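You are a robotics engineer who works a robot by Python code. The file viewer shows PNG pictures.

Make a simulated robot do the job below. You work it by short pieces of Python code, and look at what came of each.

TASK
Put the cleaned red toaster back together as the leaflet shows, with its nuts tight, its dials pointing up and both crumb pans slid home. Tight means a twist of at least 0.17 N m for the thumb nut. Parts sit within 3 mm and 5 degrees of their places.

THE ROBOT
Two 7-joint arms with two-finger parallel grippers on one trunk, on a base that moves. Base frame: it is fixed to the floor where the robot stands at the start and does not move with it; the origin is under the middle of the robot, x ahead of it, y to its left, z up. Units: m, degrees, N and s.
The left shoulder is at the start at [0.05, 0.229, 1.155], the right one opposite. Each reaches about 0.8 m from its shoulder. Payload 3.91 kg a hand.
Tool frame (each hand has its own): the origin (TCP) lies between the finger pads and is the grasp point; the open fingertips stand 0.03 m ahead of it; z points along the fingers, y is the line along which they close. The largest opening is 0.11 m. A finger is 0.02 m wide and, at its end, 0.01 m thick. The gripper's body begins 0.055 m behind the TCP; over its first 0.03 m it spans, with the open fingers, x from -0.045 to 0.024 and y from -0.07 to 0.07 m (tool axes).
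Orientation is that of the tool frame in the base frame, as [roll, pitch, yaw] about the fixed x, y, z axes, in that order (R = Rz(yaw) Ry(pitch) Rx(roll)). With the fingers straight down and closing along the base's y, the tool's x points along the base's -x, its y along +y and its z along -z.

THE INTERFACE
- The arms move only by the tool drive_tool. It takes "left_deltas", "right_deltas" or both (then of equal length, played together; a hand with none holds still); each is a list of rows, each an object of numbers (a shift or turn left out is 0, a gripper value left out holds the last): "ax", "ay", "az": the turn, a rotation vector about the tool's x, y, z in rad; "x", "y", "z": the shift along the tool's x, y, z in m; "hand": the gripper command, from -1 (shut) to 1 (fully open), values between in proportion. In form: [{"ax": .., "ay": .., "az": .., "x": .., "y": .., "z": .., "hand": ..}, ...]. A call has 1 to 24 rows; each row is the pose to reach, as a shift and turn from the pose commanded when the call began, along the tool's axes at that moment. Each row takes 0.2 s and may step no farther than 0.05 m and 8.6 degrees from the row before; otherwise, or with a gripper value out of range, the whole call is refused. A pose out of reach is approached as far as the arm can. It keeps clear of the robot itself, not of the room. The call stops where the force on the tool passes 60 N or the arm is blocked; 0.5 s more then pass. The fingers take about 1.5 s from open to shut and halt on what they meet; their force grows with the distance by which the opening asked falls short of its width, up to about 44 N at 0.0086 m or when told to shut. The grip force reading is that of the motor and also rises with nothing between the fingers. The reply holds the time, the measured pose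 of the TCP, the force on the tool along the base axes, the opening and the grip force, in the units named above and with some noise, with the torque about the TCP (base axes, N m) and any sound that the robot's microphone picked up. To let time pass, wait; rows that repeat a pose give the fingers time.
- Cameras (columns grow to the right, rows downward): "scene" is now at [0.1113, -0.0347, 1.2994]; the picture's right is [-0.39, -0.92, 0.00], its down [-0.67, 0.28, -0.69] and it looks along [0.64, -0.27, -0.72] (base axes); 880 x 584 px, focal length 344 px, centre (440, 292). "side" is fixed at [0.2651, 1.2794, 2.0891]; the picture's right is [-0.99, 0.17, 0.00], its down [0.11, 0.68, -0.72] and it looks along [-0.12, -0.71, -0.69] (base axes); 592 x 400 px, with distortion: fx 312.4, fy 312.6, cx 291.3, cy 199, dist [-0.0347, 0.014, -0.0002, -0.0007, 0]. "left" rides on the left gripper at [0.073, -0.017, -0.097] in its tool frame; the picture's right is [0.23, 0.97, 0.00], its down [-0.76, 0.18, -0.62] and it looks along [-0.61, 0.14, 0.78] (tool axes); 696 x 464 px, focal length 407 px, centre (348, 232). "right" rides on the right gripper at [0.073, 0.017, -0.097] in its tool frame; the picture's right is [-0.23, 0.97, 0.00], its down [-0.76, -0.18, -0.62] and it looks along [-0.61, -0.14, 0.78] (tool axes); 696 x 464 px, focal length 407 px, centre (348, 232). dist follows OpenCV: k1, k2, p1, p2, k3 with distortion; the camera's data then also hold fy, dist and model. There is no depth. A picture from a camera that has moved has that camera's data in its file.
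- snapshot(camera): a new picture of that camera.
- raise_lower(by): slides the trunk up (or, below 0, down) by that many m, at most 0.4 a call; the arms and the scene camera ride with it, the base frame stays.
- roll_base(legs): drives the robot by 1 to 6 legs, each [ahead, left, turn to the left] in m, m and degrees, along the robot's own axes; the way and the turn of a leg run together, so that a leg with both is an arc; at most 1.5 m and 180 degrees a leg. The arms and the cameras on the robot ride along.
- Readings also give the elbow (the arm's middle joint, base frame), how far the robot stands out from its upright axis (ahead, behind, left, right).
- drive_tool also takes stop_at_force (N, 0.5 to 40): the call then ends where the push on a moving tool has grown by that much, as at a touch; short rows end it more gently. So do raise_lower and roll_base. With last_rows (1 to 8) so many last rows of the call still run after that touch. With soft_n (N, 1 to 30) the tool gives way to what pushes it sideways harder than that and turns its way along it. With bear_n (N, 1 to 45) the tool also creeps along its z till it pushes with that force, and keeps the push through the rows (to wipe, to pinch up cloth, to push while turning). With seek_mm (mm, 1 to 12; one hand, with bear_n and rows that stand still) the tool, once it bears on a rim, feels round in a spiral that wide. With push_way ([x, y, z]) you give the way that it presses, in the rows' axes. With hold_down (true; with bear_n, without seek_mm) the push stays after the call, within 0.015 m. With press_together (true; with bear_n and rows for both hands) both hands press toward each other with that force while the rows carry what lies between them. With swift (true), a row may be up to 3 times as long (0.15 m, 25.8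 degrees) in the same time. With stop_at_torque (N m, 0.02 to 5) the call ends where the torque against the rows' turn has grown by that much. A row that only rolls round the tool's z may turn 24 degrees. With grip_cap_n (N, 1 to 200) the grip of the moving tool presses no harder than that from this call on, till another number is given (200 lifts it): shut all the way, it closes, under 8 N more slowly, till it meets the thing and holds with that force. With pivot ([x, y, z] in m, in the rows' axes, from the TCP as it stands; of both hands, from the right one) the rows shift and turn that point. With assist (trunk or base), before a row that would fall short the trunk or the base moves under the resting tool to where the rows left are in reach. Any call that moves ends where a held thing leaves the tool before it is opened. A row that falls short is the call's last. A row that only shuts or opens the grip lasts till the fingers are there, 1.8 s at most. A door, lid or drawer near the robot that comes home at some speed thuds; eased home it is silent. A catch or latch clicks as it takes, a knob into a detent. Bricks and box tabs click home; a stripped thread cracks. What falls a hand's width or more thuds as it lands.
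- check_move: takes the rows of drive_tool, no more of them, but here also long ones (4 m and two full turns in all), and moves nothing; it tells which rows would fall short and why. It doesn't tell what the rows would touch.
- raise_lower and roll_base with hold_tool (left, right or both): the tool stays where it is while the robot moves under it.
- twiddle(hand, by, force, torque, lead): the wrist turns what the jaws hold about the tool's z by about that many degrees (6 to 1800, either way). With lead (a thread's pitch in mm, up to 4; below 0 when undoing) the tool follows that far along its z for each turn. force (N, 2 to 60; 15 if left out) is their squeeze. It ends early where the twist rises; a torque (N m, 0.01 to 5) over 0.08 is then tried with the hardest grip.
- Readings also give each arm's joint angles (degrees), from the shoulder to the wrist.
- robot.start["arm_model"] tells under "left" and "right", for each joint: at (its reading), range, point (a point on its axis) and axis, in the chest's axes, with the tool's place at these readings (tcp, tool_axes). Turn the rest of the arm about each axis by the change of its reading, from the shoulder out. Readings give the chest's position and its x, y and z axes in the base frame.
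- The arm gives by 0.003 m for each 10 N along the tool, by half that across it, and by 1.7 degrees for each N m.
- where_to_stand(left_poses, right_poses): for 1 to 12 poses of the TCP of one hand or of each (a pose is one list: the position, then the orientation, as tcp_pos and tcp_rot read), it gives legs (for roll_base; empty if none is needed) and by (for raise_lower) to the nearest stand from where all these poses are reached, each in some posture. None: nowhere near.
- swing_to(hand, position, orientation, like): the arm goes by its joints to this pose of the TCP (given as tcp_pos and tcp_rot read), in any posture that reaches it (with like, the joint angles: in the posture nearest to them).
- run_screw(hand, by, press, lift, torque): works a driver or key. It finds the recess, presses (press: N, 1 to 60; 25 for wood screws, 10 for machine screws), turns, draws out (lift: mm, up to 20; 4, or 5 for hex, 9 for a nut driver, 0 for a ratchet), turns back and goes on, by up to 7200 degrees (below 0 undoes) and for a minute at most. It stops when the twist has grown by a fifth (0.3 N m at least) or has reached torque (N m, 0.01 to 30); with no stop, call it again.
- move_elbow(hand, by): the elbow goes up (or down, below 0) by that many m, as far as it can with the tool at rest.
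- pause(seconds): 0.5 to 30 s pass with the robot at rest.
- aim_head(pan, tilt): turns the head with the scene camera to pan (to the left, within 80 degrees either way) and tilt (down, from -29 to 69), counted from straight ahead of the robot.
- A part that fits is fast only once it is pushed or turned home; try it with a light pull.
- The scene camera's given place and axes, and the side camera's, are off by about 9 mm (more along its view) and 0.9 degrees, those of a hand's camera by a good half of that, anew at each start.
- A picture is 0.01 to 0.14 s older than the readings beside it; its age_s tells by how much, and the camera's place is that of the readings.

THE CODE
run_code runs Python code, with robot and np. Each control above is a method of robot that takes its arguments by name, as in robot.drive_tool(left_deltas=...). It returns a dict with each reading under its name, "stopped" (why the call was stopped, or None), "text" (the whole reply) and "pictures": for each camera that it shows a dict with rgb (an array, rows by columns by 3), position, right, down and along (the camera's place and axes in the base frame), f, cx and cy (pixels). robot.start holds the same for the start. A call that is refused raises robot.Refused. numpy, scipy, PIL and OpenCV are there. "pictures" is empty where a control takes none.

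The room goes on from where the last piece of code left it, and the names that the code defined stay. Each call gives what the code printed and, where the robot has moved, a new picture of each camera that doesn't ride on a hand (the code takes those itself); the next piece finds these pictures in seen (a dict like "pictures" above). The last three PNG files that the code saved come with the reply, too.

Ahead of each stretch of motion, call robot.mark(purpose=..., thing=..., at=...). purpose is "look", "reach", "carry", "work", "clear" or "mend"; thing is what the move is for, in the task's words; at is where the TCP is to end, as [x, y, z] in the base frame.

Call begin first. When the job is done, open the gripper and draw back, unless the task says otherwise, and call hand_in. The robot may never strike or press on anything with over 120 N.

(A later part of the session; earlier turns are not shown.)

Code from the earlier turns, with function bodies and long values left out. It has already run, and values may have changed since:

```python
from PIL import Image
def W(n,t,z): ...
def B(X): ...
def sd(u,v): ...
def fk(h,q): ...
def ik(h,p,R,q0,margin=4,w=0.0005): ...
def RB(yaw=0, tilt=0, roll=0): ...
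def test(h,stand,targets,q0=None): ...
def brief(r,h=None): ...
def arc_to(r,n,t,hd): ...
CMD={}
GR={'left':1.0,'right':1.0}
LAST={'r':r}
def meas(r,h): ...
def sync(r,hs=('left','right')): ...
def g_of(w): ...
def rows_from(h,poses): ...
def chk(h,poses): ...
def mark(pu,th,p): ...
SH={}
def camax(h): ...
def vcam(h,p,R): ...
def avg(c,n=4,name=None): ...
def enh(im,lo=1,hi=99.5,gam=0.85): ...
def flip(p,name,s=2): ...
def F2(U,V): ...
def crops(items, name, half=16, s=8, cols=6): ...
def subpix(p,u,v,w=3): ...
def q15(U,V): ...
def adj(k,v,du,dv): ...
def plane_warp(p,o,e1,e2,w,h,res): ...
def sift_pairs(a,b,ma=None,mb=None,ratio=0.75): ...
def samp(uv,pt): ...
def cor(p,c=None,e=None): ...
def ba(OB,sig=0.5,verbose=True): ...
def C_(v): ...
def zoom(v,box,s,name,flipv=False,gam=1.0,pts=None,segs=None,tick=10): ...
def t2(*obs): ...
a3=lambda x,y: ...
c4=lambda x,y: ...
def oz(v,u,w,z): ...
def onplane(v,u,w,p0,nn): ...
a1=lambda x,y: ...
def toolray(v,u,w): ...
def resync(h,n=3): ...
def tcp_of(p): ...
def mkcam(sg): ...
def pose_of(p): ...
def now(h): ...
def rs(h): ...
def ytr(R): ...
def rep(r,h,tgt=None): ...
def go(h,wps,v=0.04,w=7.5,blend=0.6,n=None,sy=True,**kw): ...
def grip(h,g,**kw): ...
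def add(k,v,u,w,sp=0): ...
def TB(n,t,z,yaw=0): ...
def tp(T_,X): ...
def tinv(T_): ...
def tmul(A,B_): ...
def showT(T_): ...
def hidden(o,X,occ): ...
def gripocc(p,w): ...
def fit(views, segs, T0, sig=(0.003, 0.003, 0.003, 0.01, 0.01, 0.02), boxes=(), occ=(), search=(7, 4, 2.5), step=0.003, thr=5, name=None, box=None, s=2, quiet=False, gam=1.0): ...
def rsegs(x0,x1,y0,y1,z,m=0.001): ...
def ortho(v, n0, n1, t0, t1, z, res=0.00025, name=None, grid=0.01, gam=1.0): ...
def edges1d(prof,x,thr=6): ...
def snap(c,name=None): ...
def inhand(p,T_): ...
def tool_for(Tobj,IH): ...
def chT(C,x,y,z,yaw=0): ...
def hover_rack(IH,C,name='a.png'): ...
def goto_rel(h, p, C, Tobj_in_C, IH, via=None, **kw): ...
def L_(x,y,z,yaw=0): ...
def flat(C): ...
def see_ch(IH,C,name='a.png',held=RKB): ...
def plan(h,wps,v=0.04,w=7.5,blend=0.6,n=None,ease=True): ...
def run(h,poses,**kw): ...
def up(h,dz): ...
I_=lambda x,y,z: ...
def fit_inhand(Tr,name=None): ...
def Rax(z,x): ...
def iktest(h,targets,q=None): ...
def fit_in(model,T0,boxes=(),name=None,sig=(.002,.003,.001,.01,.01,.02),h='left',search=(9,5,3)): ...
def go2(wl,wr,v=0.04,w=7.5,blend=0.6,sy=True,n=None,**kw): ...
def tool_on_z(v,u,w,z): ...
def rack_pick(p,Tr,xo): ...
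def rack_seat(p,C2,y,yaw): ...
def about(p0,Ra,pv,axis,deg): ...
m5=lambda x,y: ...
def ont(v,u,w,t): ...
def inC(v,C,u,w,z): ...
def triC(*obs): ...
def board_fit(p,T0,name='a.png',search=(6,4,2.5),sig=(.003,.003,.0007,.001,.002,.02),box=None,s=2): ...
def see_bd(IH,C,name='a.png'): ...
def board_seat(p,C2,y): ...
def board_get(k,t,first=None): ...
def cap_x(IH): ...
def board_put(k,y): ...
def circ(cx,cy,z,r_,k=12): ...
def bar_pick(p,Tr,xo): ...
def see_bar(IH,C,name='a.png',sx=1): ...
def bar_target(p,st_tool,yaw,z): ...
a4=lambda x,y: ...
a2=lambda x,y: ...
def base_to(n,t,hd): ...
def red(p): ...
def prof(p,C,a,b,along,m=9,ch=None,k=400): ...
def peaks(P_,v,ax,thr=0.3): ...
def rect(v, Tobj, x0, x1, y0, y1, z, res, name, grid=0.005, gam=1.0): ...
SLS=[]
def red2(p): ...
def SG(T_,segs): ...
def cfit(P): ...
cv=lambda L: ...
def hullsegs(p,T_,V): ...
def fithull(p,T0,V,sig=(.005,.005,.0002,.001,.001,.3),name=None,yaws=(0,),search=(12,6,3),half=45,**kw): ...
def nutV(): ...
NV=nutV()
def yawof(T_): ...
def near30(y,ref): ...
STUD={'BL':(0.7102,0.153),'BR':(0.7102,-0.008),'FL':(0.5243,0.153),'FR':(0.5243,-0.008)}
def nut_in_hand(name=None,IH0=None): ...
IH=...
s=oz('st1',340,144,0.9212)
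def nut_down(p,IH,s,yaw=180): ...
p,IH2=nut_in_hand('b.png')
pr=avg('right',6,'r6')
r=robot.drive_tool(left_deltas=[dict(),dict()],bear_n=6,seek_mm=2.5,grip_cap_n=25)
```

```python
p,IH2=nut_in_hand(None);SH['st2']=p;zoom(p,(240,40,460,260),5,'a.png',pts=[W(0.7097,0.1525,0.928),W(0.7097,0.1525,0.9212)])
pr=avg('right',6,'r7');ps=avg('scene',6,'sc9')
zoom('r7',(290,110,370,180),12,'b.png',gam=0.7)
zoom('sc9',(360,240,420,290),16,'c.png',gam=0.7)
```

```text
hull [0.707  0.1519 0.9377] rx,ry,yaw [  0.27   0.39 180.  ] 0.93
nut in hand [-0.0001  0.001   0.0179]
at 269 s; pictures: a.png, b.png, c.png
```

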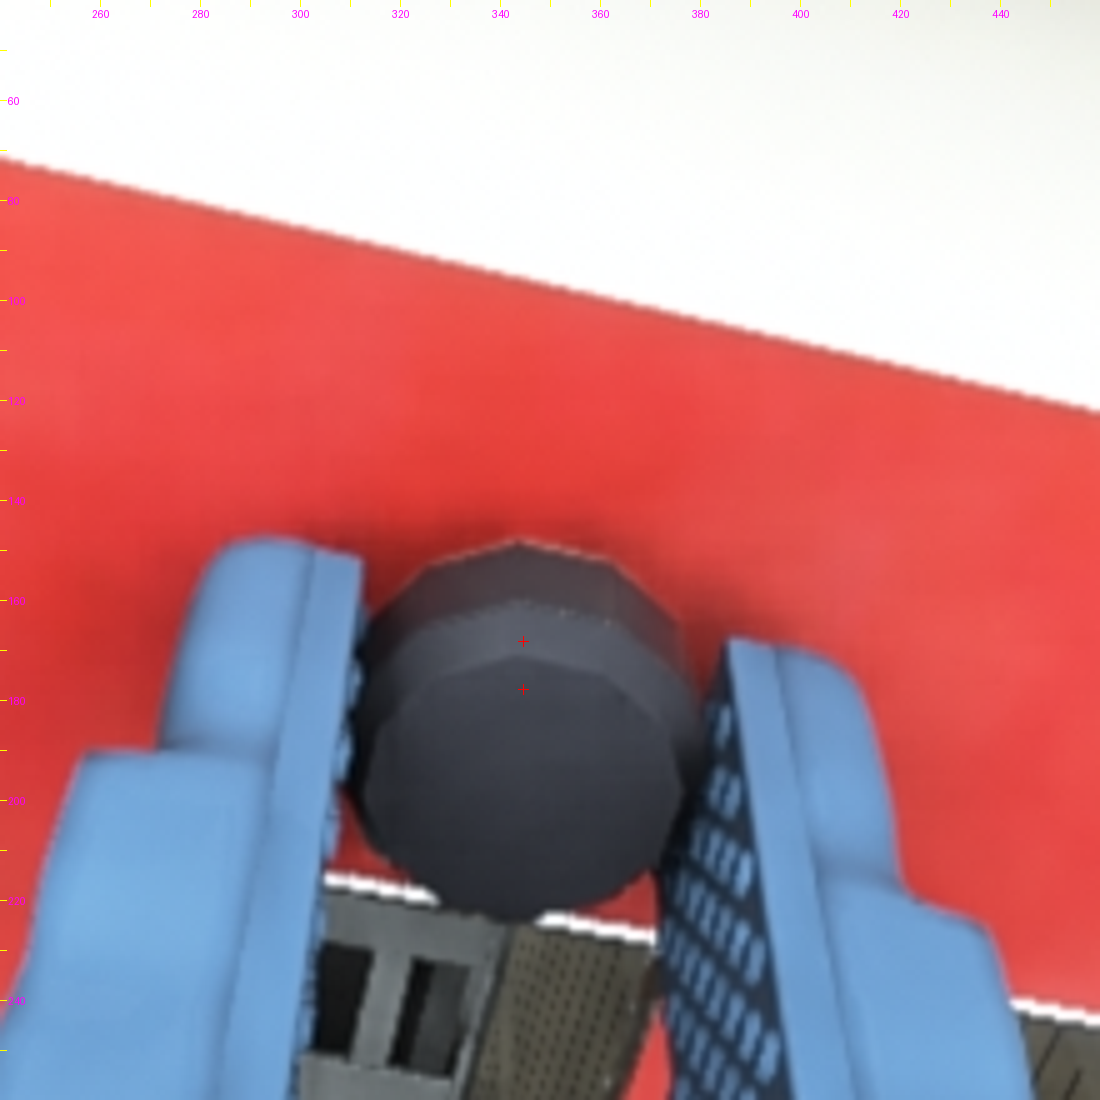

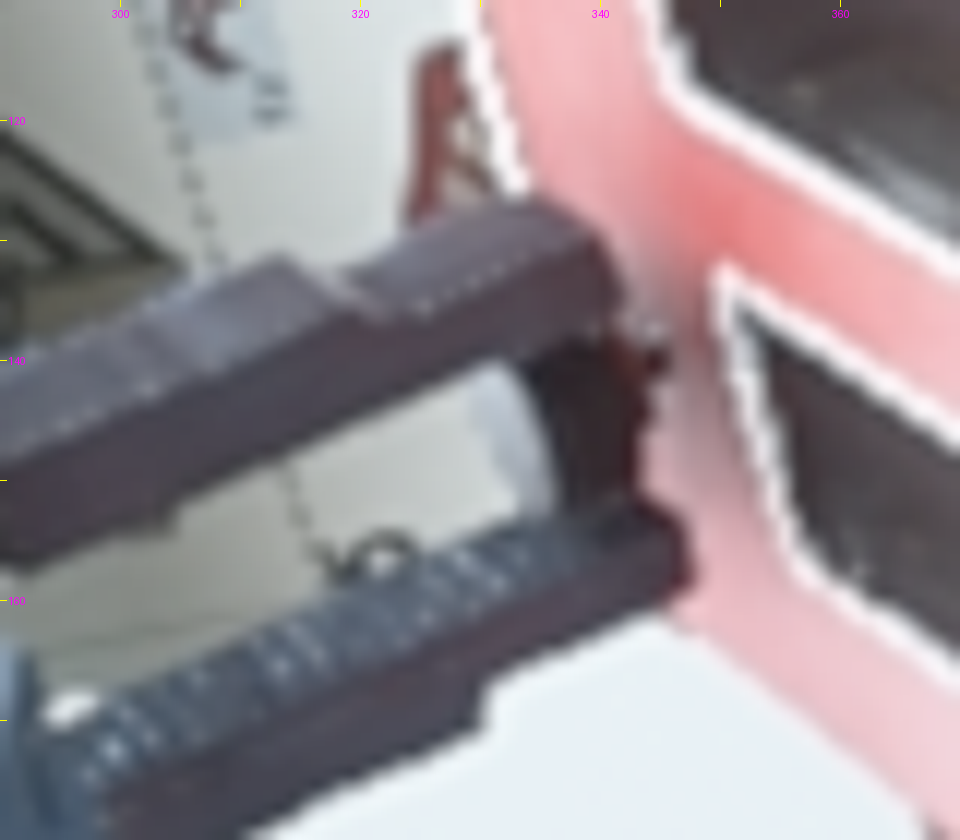

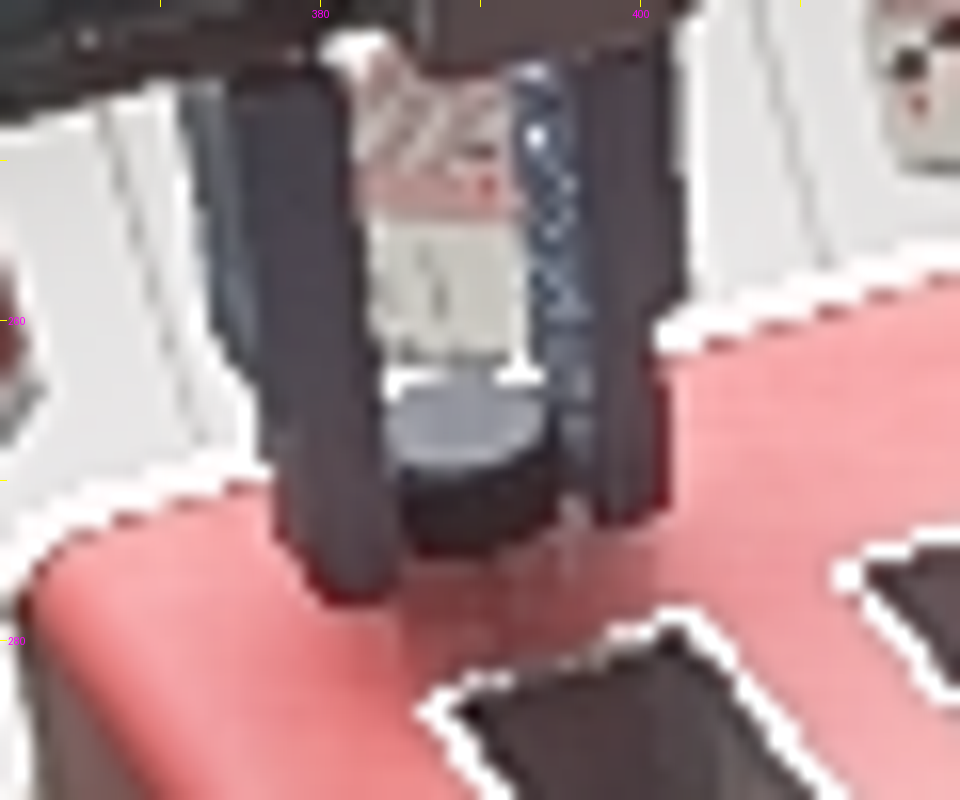

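```python
for v in('st1','st2'):
    p=SH[v];zoom(v,(0,0,696,464),2,'a.png' if v=='st1' else 'b.png',tick=20)
    Tq=fit(red2(p),SLS+[((0.12,-0.11,0),(0.12,0.11,0))],TB(0.6169,0.0715,0.9212,0.1),step=0.002,search=(9,5,3),sig=(.003,.003,.003,.003,.003,.01),boxes=(),occ=[((p['R'],p['tcp']),(-0.014,-0.014,0.017),(0.014,0.014,0.032))])
    Tn_=tmul((p['R'],p['tcp']),IH2)
    print(v,'nut top in shell frame',tmul(tinv(Tq),Tn_)[1])
    if v=='st1': print('hole',inC(v,Tq,342,145.3,0),'stud',inC(v,Tq,340,144,0))
```

```text
fit [0.6151 0.071  0.9201] rx,ry,yaw [-0.08 -0.2   0.18] n 224 med px 0.17 sd [0.11 0.16 0.29]
st1 nut top in shell frame [0.0945 0.079  0.0412]
hole [0.094  0.0802 0.    ] stud [0.0944 0.0811 0.    ]
fit [0.6155 0.0705 0.9193] rx,ry,yaw [-0.2  -0.12  0.27] n 167 med px 0.17 sd [0.12 0.19 0.29]
st2 nut top in shell frame [0.0919 0.081  0.0185]
at 269 s; pictures: a.png, b.png
```

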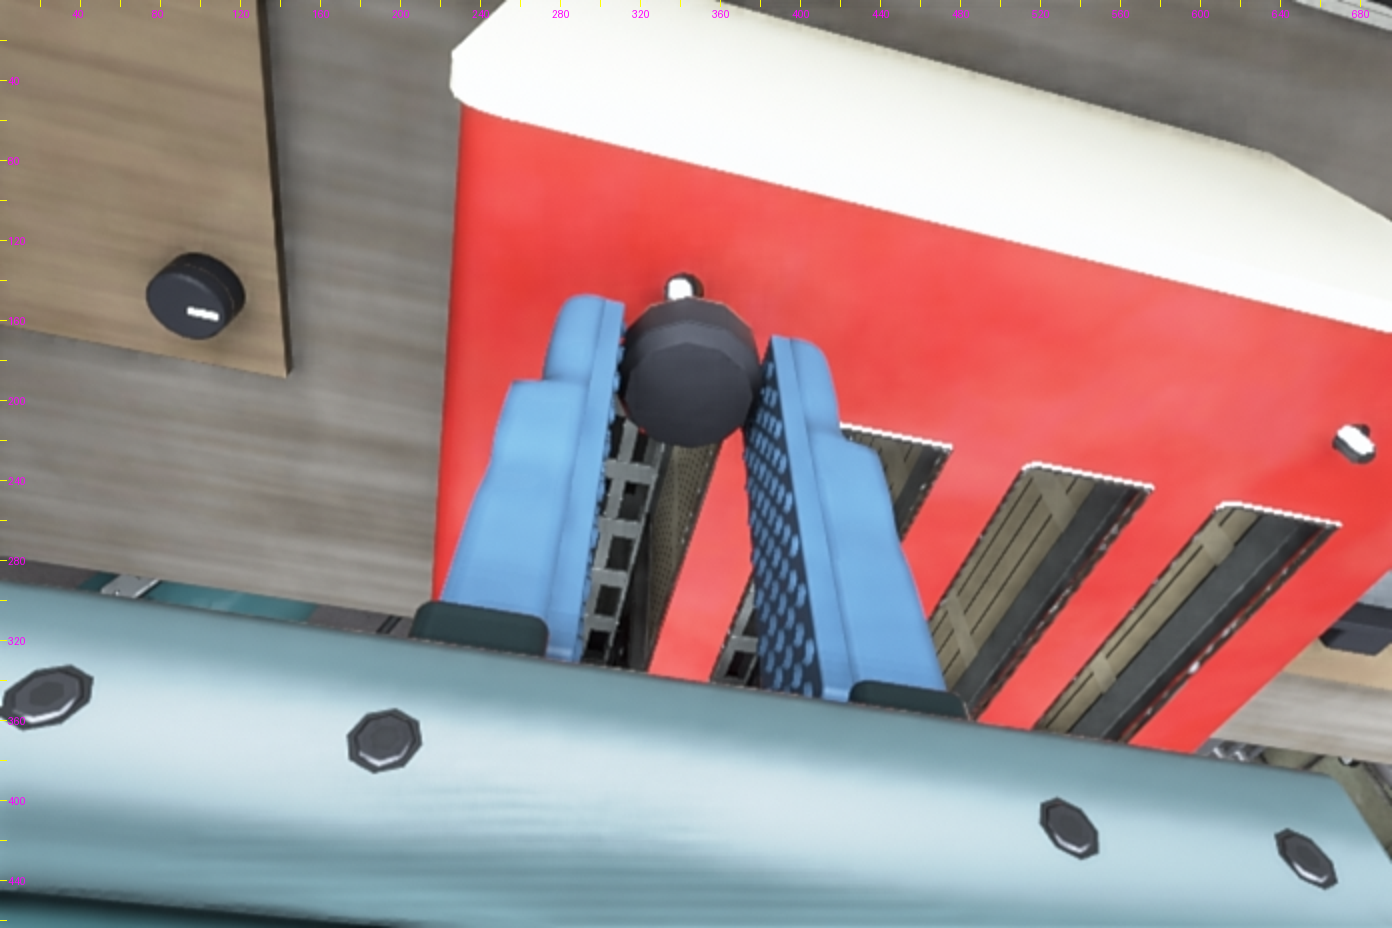

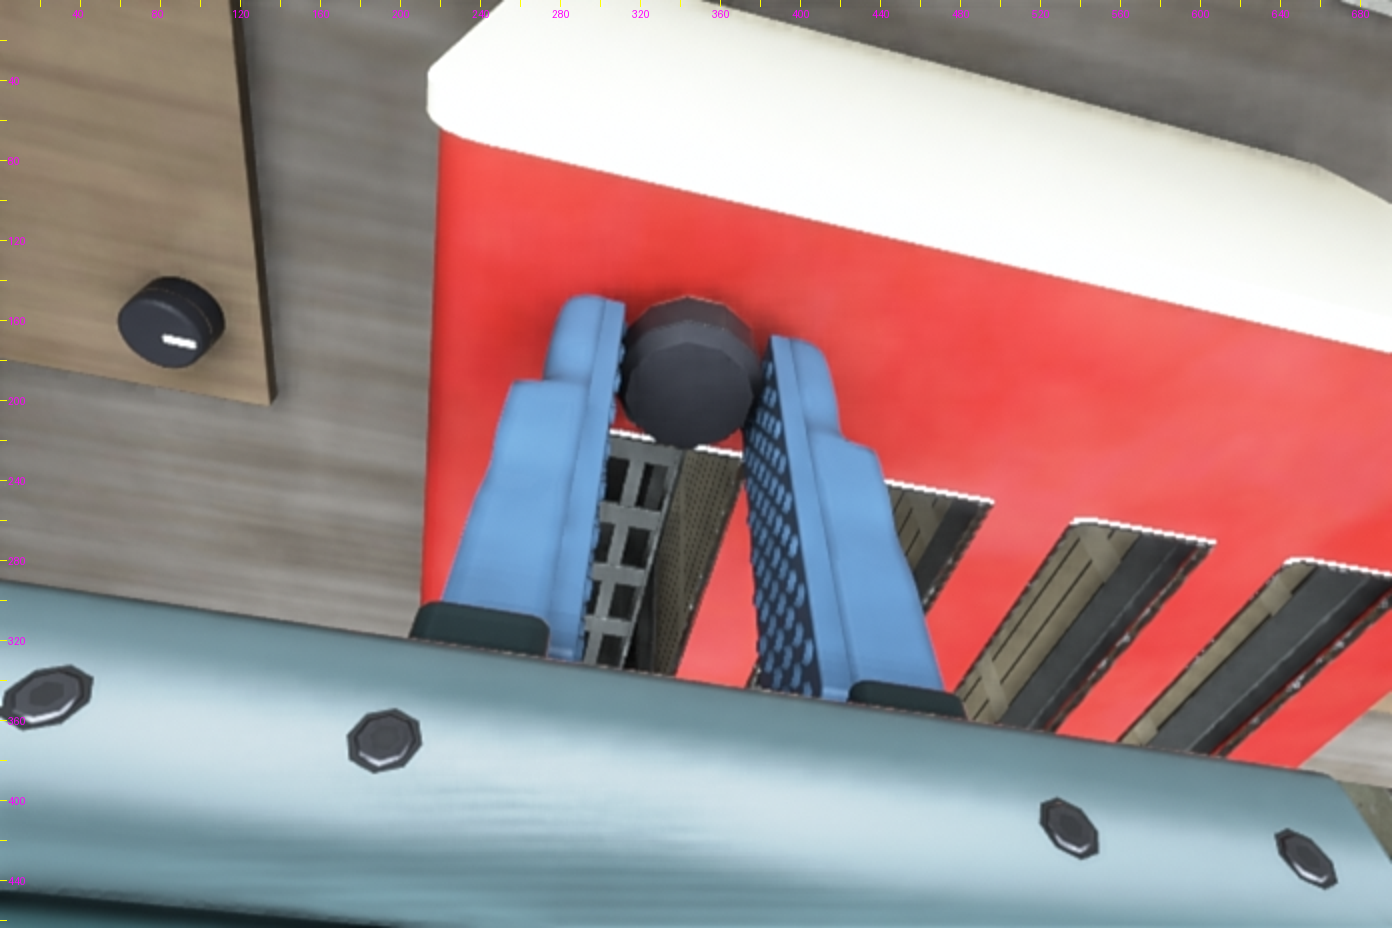

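```python
r=robot.drive_tool(left_deltas=[dict(x=0.0005*i) for i in range(1,6)]+[dict(x=0.0025)],stop_at_force=3);LAST['r']=r;rep(r,'left')
def shellfit(p,T0=None,held=True):
    return fit(red2(p),SLS+[((0.12,-0.11,0),(0.12,0.11,0)),((-0.12,-0.11,0),(-0.12,0.11,0))],T0 or TB(0.6155,0.071,0.920,0.2),step=0.002,search=(9,5,3),sig=(.003,.003,.003,.003,.003,.01),occ=[((p['R'],p['tcp']),(-0.014,-0.014,0.017),(0.014,0.014,0.032))] if held else [])
p,IH2=nut_in_hand(None);Tq=shellfit(p);print('nut top in shell frame',tmul(tinv(Tq),tmul((p['R'],p['tcp']),IH2))[1])
```

```text
left at [0.7069 0.153  0.9556] yaw,tilt,roll [179.99  -0.36   0.26] F [-0.5  0.6 -0.2] M [-0.03  0.01 -0.01] w 0.0242 gf 25.4 q [ 74  78 -74  88 -94  90  81] t 270.4 
  > stopped in row 4 (left hand): the force on the tool changed by as much as was asked; the commanded pose now lies on the row's line, as far along as the tool got
hull [0.7069 0.1519 0.9376] rx,ry,yaw [  0.26   0.36 179.77] 0.92
nut in hand [-0.0002  0.001   0.018 ]
fit [0.6157 0.0706 0.9196] rx,ry,yaw [-0.09 -0.14  0.23] n 186 med px 0.13 sd [0.12 0.17 0.26]
nut top in shell frame [0.0916 0.0809 0.0179]
at 270 s; pictures: scene, side
```

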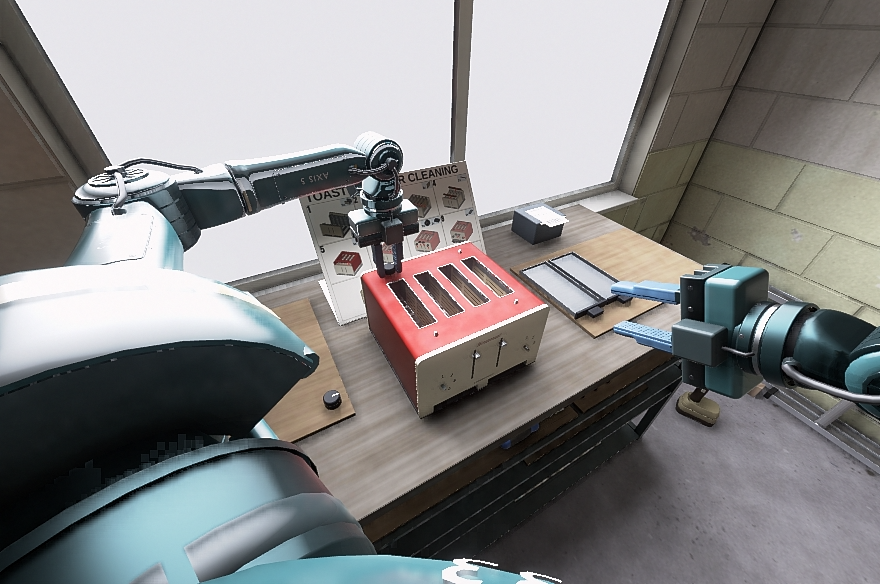

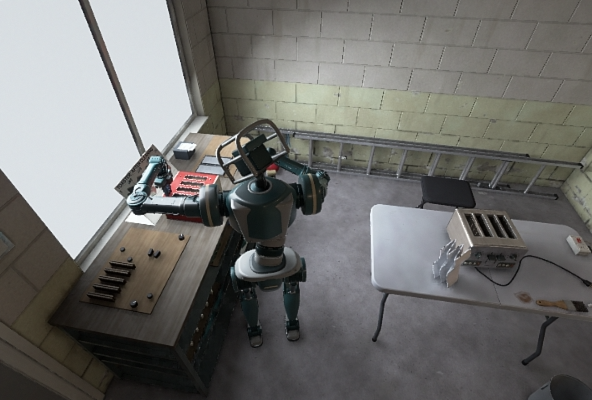

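```python
r=robot.twiddle(hand='left',by=360,force=15,torque=0.25,lead=1.0);LAST['r']=r;rep(r,'left');print(r['text'][-900:])
def nut_check(name='a.png',I0=None):
    p=avg('left',3,'g');Tq=shellfit(p)
    T_=fithull(p,tmul((p['R'],p['tcp']),I0 or I_(0,0.001,0.018)),NV,sig=(.002,.002,.003,.001,.001,.3),search=(9,5,3),yaws=(0,10,20))
    print('in hand',inhand(p,T_)[1],'in shell',tmul(tinv(Tq),T_)[1]);zoom(p,(240,60,460,260),4,name,segs=SG(T_,hullsegs(p,T_,NV)));return p,T_
p,T_=nut_check()
```

```text
left at [0.7103 0.1529 0.9551] yaw,tilt,roll [-0.23  0.71 -0.31] F [0.  0.2 0.2] M [-0.01  0.01  0.01] w 0.0381 gf 0.0 q [  60   76  -56   88  -98   94 -100] t 287.9 
  > fingers rolled: 360.0
  > strokes: 3
.6, 160.2]
left_force: [0.1, 0.2, 0.2]
left_mean force: [0.01, -0.2, 0.14]
left_moment: [-0.01, 0.01, 0.01]
left_grip_width: 0.0381
left_finger_force: 0.0
left_joint angles: [59.9, 75.9, -56.3, 87.9, -97.7, 93.6, -99.8]
left_elbow: [0.7492, 0.2079, 1.1256]
right_tcp_pos: [0.308, -0.1131, 1.0576]
right_tcp_rot: [-116.4, 0.2, -110.0]
right_force: [0.4, -0.4, -0.9]
right_mean force: [-0.29, -0.04, -0.16]
right_moment: [-0.03, 0.0, -0.02]
right_grip_width: 0.0401
right_finger_force: 0.1
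right_joint angles: [58.1, 22.2, -57.0, 109.6, -116.8, 52.7, 93.2]
right_elbow: [-0.1098, 0.0452, 1.019]
trunk travel left (down, up): [-0.384, 0.119]
robot x, y, heading: [0.2255, 0.3486, -90.3]
stands out: [0.517, 0.295, 0.582, 0.398]
chest position: [0.2257, 0.3464, 1.1643]
chest axes: [[-0.0073, -1.0, 0.0], [1.0, -0.0073, 0.0], [0.0, 0.0, 1.0]]
head pan, tilt: [41.9, 39.9]
fingers rolled: 360.0
strokes: 3
fit [0.619  0.0708 0.92  ] rx,ry,yaw [ 0.01 -0.46  0.32] n 132 med px 0.19 sd [0.08 0.1  0.2 ]
hull [0.7124 0.1538 0.938 ] rx,ry,yaw [-0.31 -0.71 -0.34] 1.16
in hand [-0.0019  0.001   0.0172] in shell [0.094  0.0825 0.0172]
at 288 s; pictures: scene, side, a.png
```

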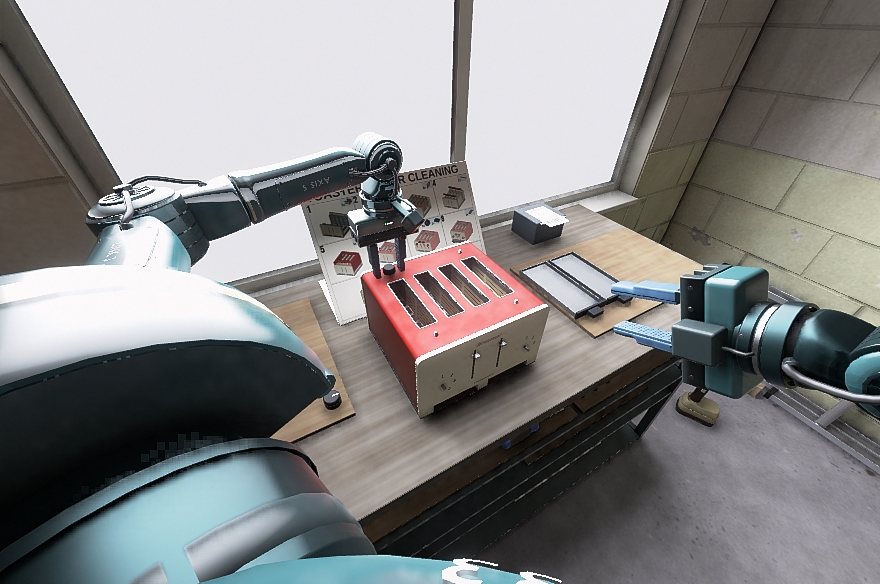

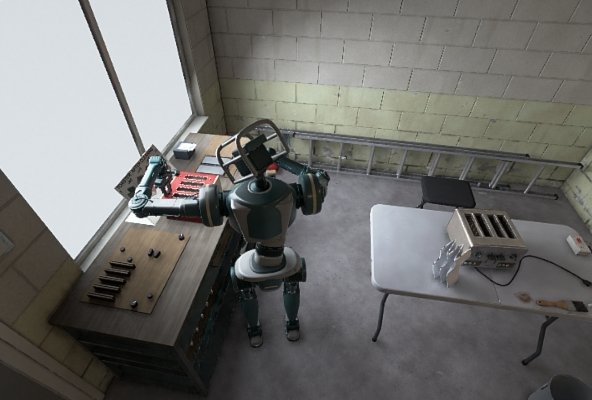

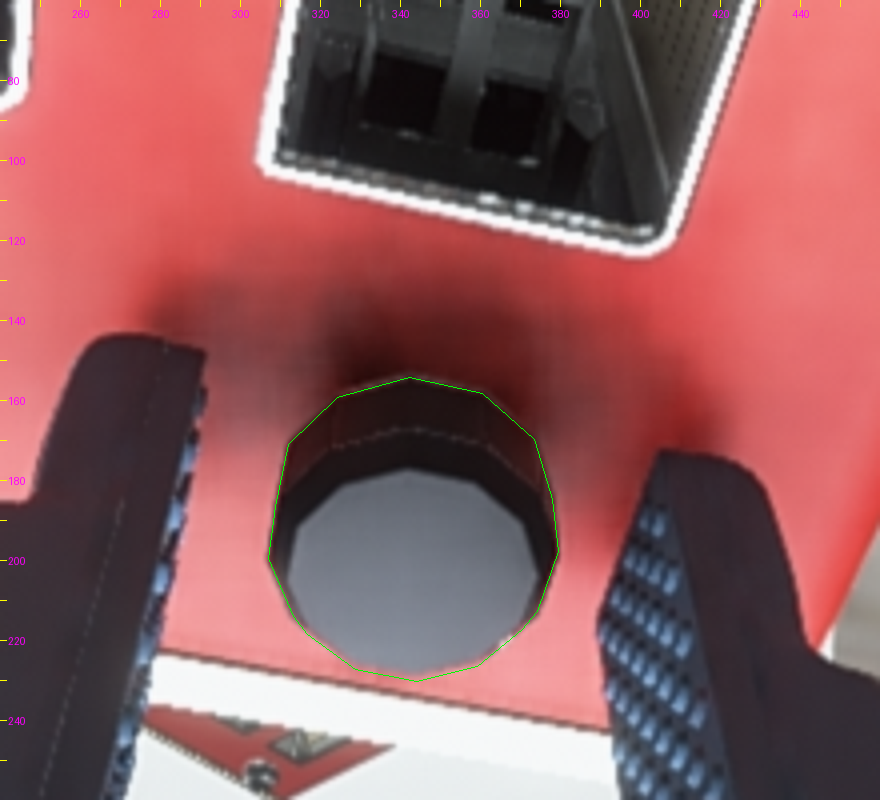

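```python
pr=avg('right',8,'r8');ps=avg('scene',6,'sc10')
ims=[]
for v in('r6','r7','r8'):
    zoom(v,(315,125,360,165),10,'a.png',gam=0.7,tick=5);ims.append(np.array(Image.open('a.png')))
Image.fromarray(np.hstack(ims)).save('a.png')
ims=[]
for v in('sc8','sc9','sc10'):
    zoom(v,(375,255,405,285),15,'b.png',gam=0.7,tick=5);ims.append(np.array(Image.open('b.png')))
Image.fromarray(np.hstack(ims)).save('b.png')
```

```text
at 288 s; pictures: a.png, b.png
```

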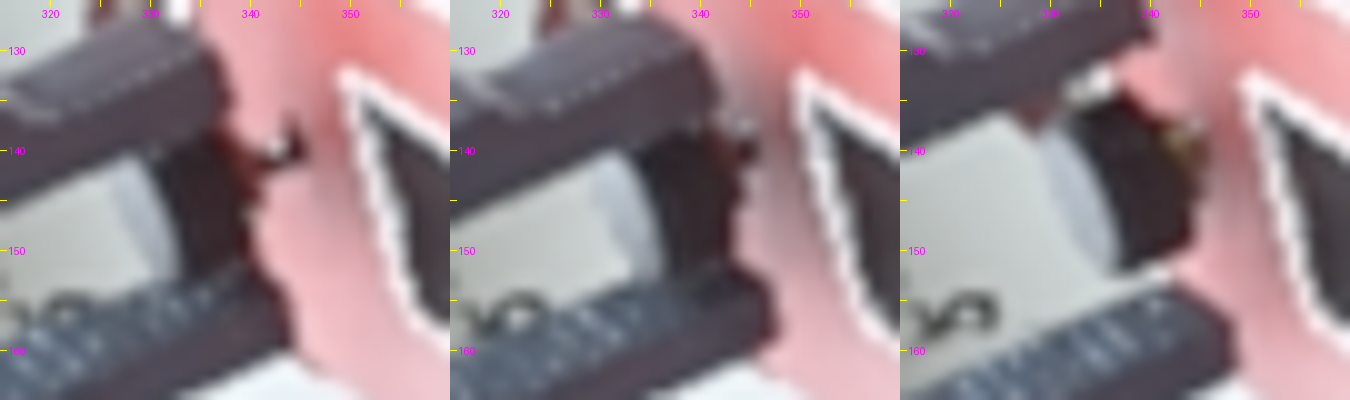

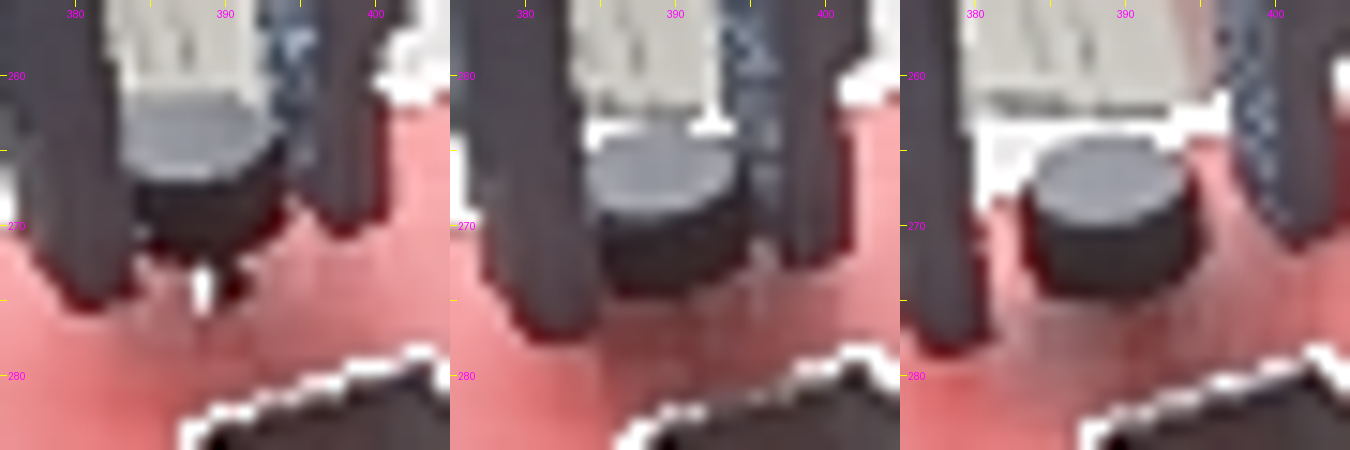

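```python
r=robot.twiddle(hand='left',by=1800,force=15,torque=0.25,lead=1.0);LAST['r']=r;rep(r,'left');print(r['text'][-300:])
p,T_=nut_check()
```

```text
left at [0.7104 0.1541 0.9527] yaw,tilt,roll [-20.22   0.76  -0.04] F [-0.3 -0.  -0.5] M [ 0.01  0.03 -0.01] w 0.0378 gf 0.0 q [  50   74  -44   88 -101   96 -120] t 364.6 
  > fingers rolled: 1091.0
  > strokes: 8
  > stopped: the twist at the wrist rose to the torque asked for
.2255, 0.3486, -90.3]
stands out: [0.517, 0.295, 0.582, 0.398]
chest position: [0.2257, 0.3464, 1.1643]
chest axes: [[-0.0073, -1.0, 0.0], [1.0, -0.0073, 0.0], [0.0, 0.0, 1.0]]
head pan, tilt: [41.9, 39.9]
fingers rolled: 1091.0
strokes: 8
stopped: the twist at the wrist rose to the torque asked for
fit [0.619  0.0719 0.921 ] rx,ry,yaw [-0.02 -0.33  0.17] n 145 med px 0.3 sd [0.08 0.09 0.17]
hull [0.7127 0.1541 0.9357] rx,ry,yaw [ -0.    -0.76 -23.25] 1.06
in hand [-0.002   0.0009  0.017 ] in shell [0.0941 0.082  0.0141]
at 365 s; pictures: scene, side, a.png
```

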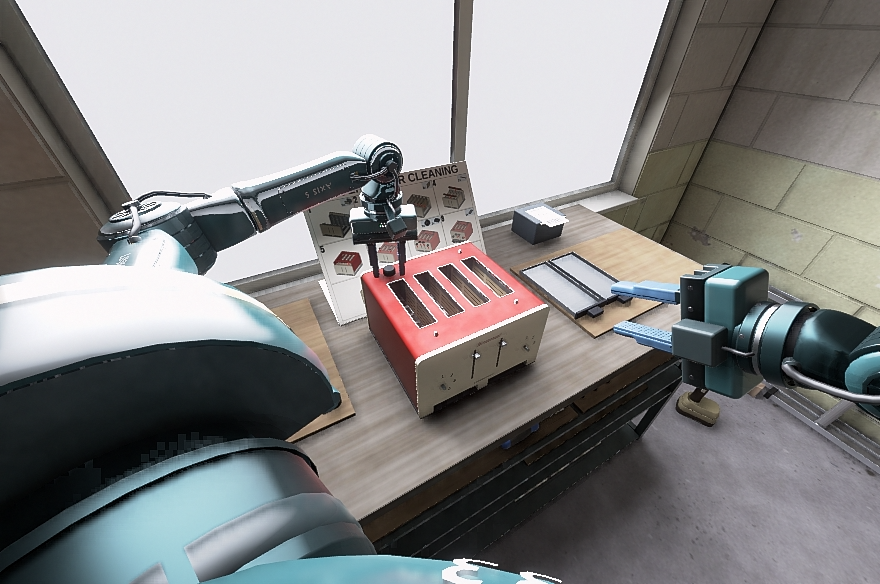

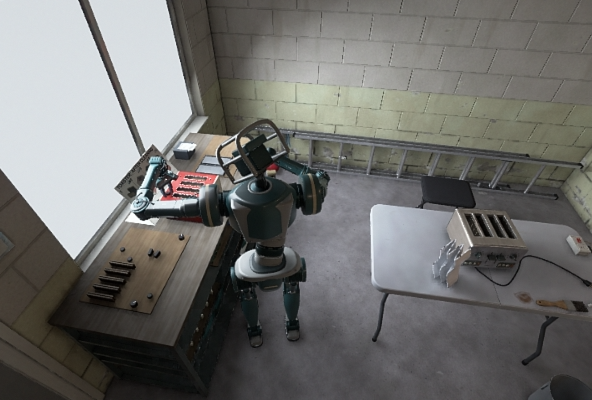

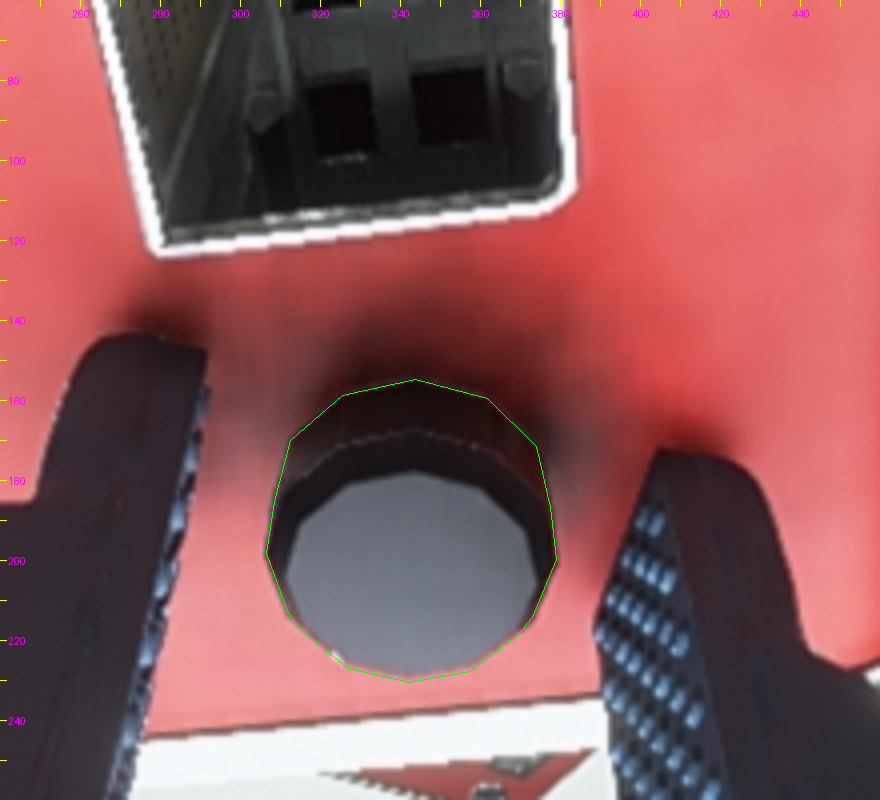

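```python
import time
T2n=fithull(SH['n1'],TB(0.795,0.508,0.7815),NV,yaws=(0,10,20));print('holder',oz('n1',163,114,0.769),oz('n1',160,10,0.769))
def hover_nut(n,t,yaw,via,name):
    rs('left');p0,Ra=CMD['left'];GR['left']=g_of(LAST['r']['left_grip_width'])
    mark('reach','thumb nut',W(n,t,0.80))
    wps=[(p0+[0,0,0.03],None,None)]+via+[(W(n,t,0.865),RB(yaw),g_of(0.036)),(W(n,t,0.838),None,None)]
    poses=plan('left',wps,v=0.035);c=chk('left',poses)
    if 'every row' not in c['text']: return None
    r=run('left',poses)
    p=avg('left',3,name);zoom(name,(0,0,696,464),2,'a.png',tick=20,gam=0.8)
    return fithull(p,TB(n,t,0.7815),NV,name='b.png',yaws=(0,5,10,15,20,25),search=(16,8,4))
c=B(T2n[1]);yw=near30(yawof(T2n),80);print(yw)
Tn=hover_nut(c[0],c[1],yw,[(W(0.72,0.28,0.985),RB(15),None)],'n2')
```

```text
hull [0.7945 0.5083 0.7817] rx,ry,yaw [-0.    0.    4.89] 0.48
holder [0.7473 0.5388 0.769 ] [0.7872 0.5383 0.769 ]
94.89496364367783
check: every row is in reach
left at [0.7928 0.5071 0.8378] yaw,tilt,roll [95.18 -0.16  0.24] F [-0.3  0.4 -0.1] M [-0.03  0.02  0.01] w 0.0368 gf 0.1 q [ 42 111 -96  81 -56  45 -60] t 368.7 err [-1.7 -1.1 -0.2]
hull [0.7942 0.5104 0.782 ] rx,ry,yaw [-0.  -0.   4.5] 0.67
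at 369 s; pictures: scene, side, a.png, b.png
```

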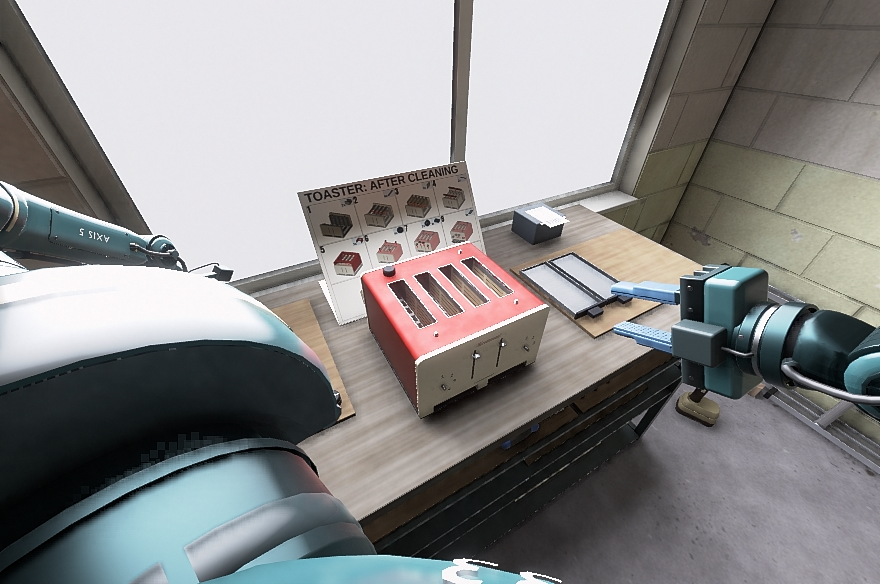

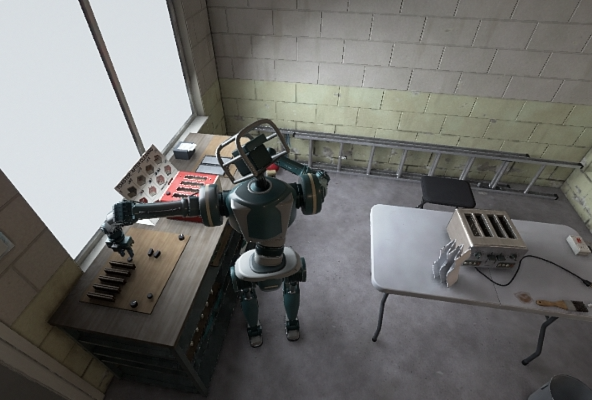

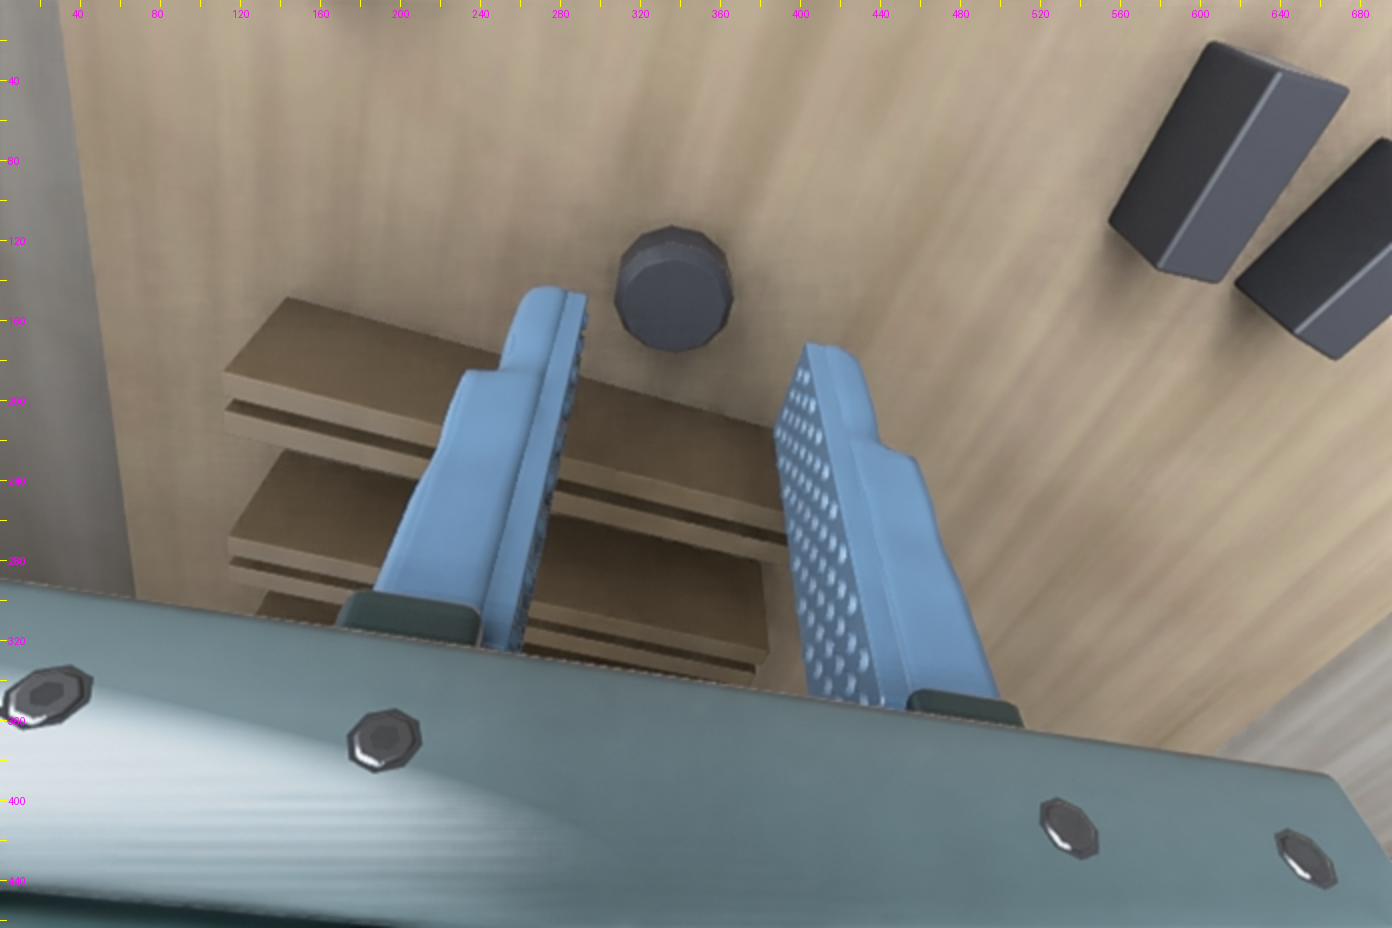

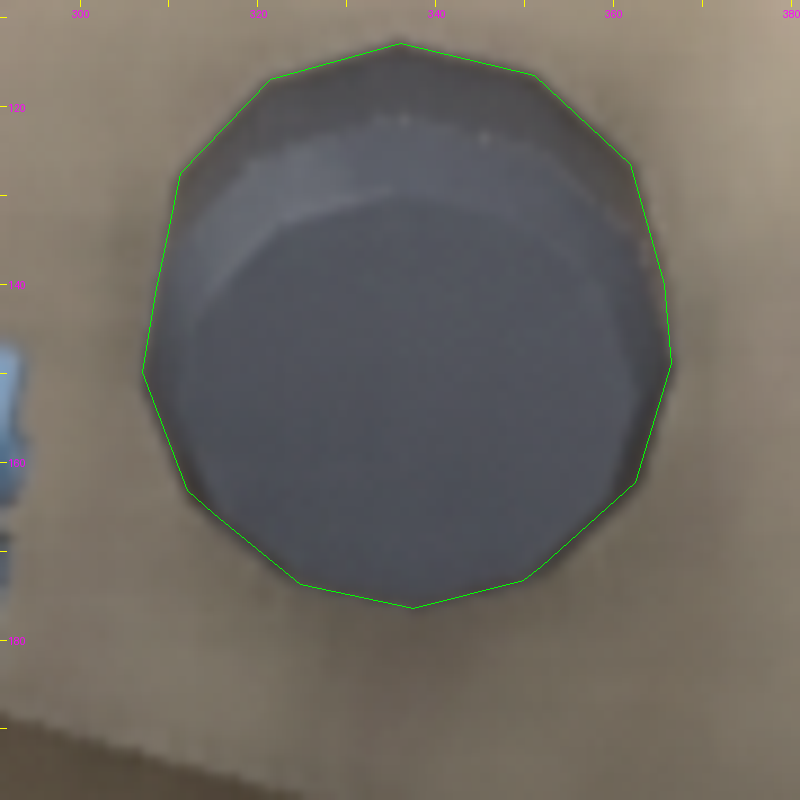

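```python
def pick_nut(p,Tn,yw):
    CMD['left']=(p['tcp'],p['R']);R=RB(yw);c=Tn[1]-R@np.array([-0.0018,0.0009,0]);c=B(c)
    r=go('left',[(W(c[0],c[1],0.815),R),(W(c[0],c[1],0.8003),None)],v=0.012,sy=False,stop_at_force=3)
    if r['stopped']: return False
    q=avg('left',2,'g');T_=fithull(q,Tn,NV);d=inhand(q,T_)[1]-[-0.0018,0.0009,0];print('offset',d)
    if max(abs(d[:2]))>0.004: return False
    sh=dict(x=float(d[0]),y=float(d[1]))
    r=robot.drive_tool(left_deltas=[dict(sh,hand=g_of(0.030)),dict(sh,hand=-1)],grip_cap_n=22);LAST['r']=r;GR['left']=-1;rep(r,'left')
    return 0.022<r['left_grip_width']<0.027
STS={'BL':(0.0929,0.0816),'BR':(0.0929,-0.0804),'FL':(-0.093,0.0816),'FR':(-0.093,-0.0804)}
def carry_nut(k,via):
    rs('left');p0,Ra=CMD['left'];n,t=STUD[k]
    mark('carry','thumb nut',W(n,t,0.956))
    wps=[(p0+[0,0,0.045],None)]+via+[(W(n,t,0.966),RB(180))]
    poses=plan('left',wps,v=0.035);c=chk('left',poses)
    if 'every row' not in c['text']: return None
    r=run('left',poses)
    p,IH=nut_in_hand(None,I_(-0.0018,0.0009,0.018));SH['st']=p;Tq=shellfit(p)
    Tn_=tmul((p['R'],p['tcp']),IH);print('nut top in shell frame',tmul(tinv(Tq),Tn_)[1])
    zoom(p,(0,0,696,464),2,'a.png',segs=SG(Tq,SLS)+SG(Tn_,hullsegs(p,Tn_,NV)),tick=20)
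    return p,IH,Tq
ok=pick_nut(SH['n2'],Tn,near30(yawof(Tn),95))
if ok: p,IH,Tq=carry_nut('BR',[(W(0.745,0.36,0.97),RB(130)),(W(0.715,0.16,1.0),RB(165)),(W(0.7102,0.005,0.99),RB(180))])
```

```text
left at [0.7954 0.5091 0.8003] yaw,tilt,roll [94.33  0.15 -0.24] F [ 0.7 -0.1  0.1] M [ 0.02 -0.    0.  ] w 0.0368 gf 0.1 q [  42  106 -101   77  -54   40  -62] t 370.8 err [0.2 0.4 0. ]
hull [0.7935 0.5108 0.7826] rx,ry,yaw [-0.01 -0.    5.36] 0.54
offset [-0.0001  0.001   0.0178]
left at [0.7956 0.5087 0.8003] yaw,tilt,roll [94.41  0.14 -0.41] F [0.9 0.7 3.3] M [ 0.02 -0.02  0.05] w 0.0238 gf 19.3 q [  42  106 -101   77  -54   40  -62] t 371.9 
check: every row is in reach
left at [ 0.7099 -0.0054  0.966 ] yaw,tilt,roll [179.83   0.3    0.07] F [ 1.1 -0.  -0.8] M [-0.01 -0.03 -0.03] w 0.0235 gf 18.7 q [  74   40  -49   45 -121  102   68] t 376.7 err [-0.3  2.6  0. ]
hull [ 0.708  -0.0065  0.9446] rx,ry,yaw [  0.08  -0.29 178.39] 1.06
nut in hand [-0.0017  0.001   0.0214]
fit [0.6149 0.0715 0.9199] rx,ry,yaw [ 0.4  -0.14  0.15] n 181 med px 0.25 sd [0.1  0.08 0.15]
nut top in shell frame [ 0.0929 -0.078   0.025 ]
at 377 s; pictures: scene, side, a.png
```

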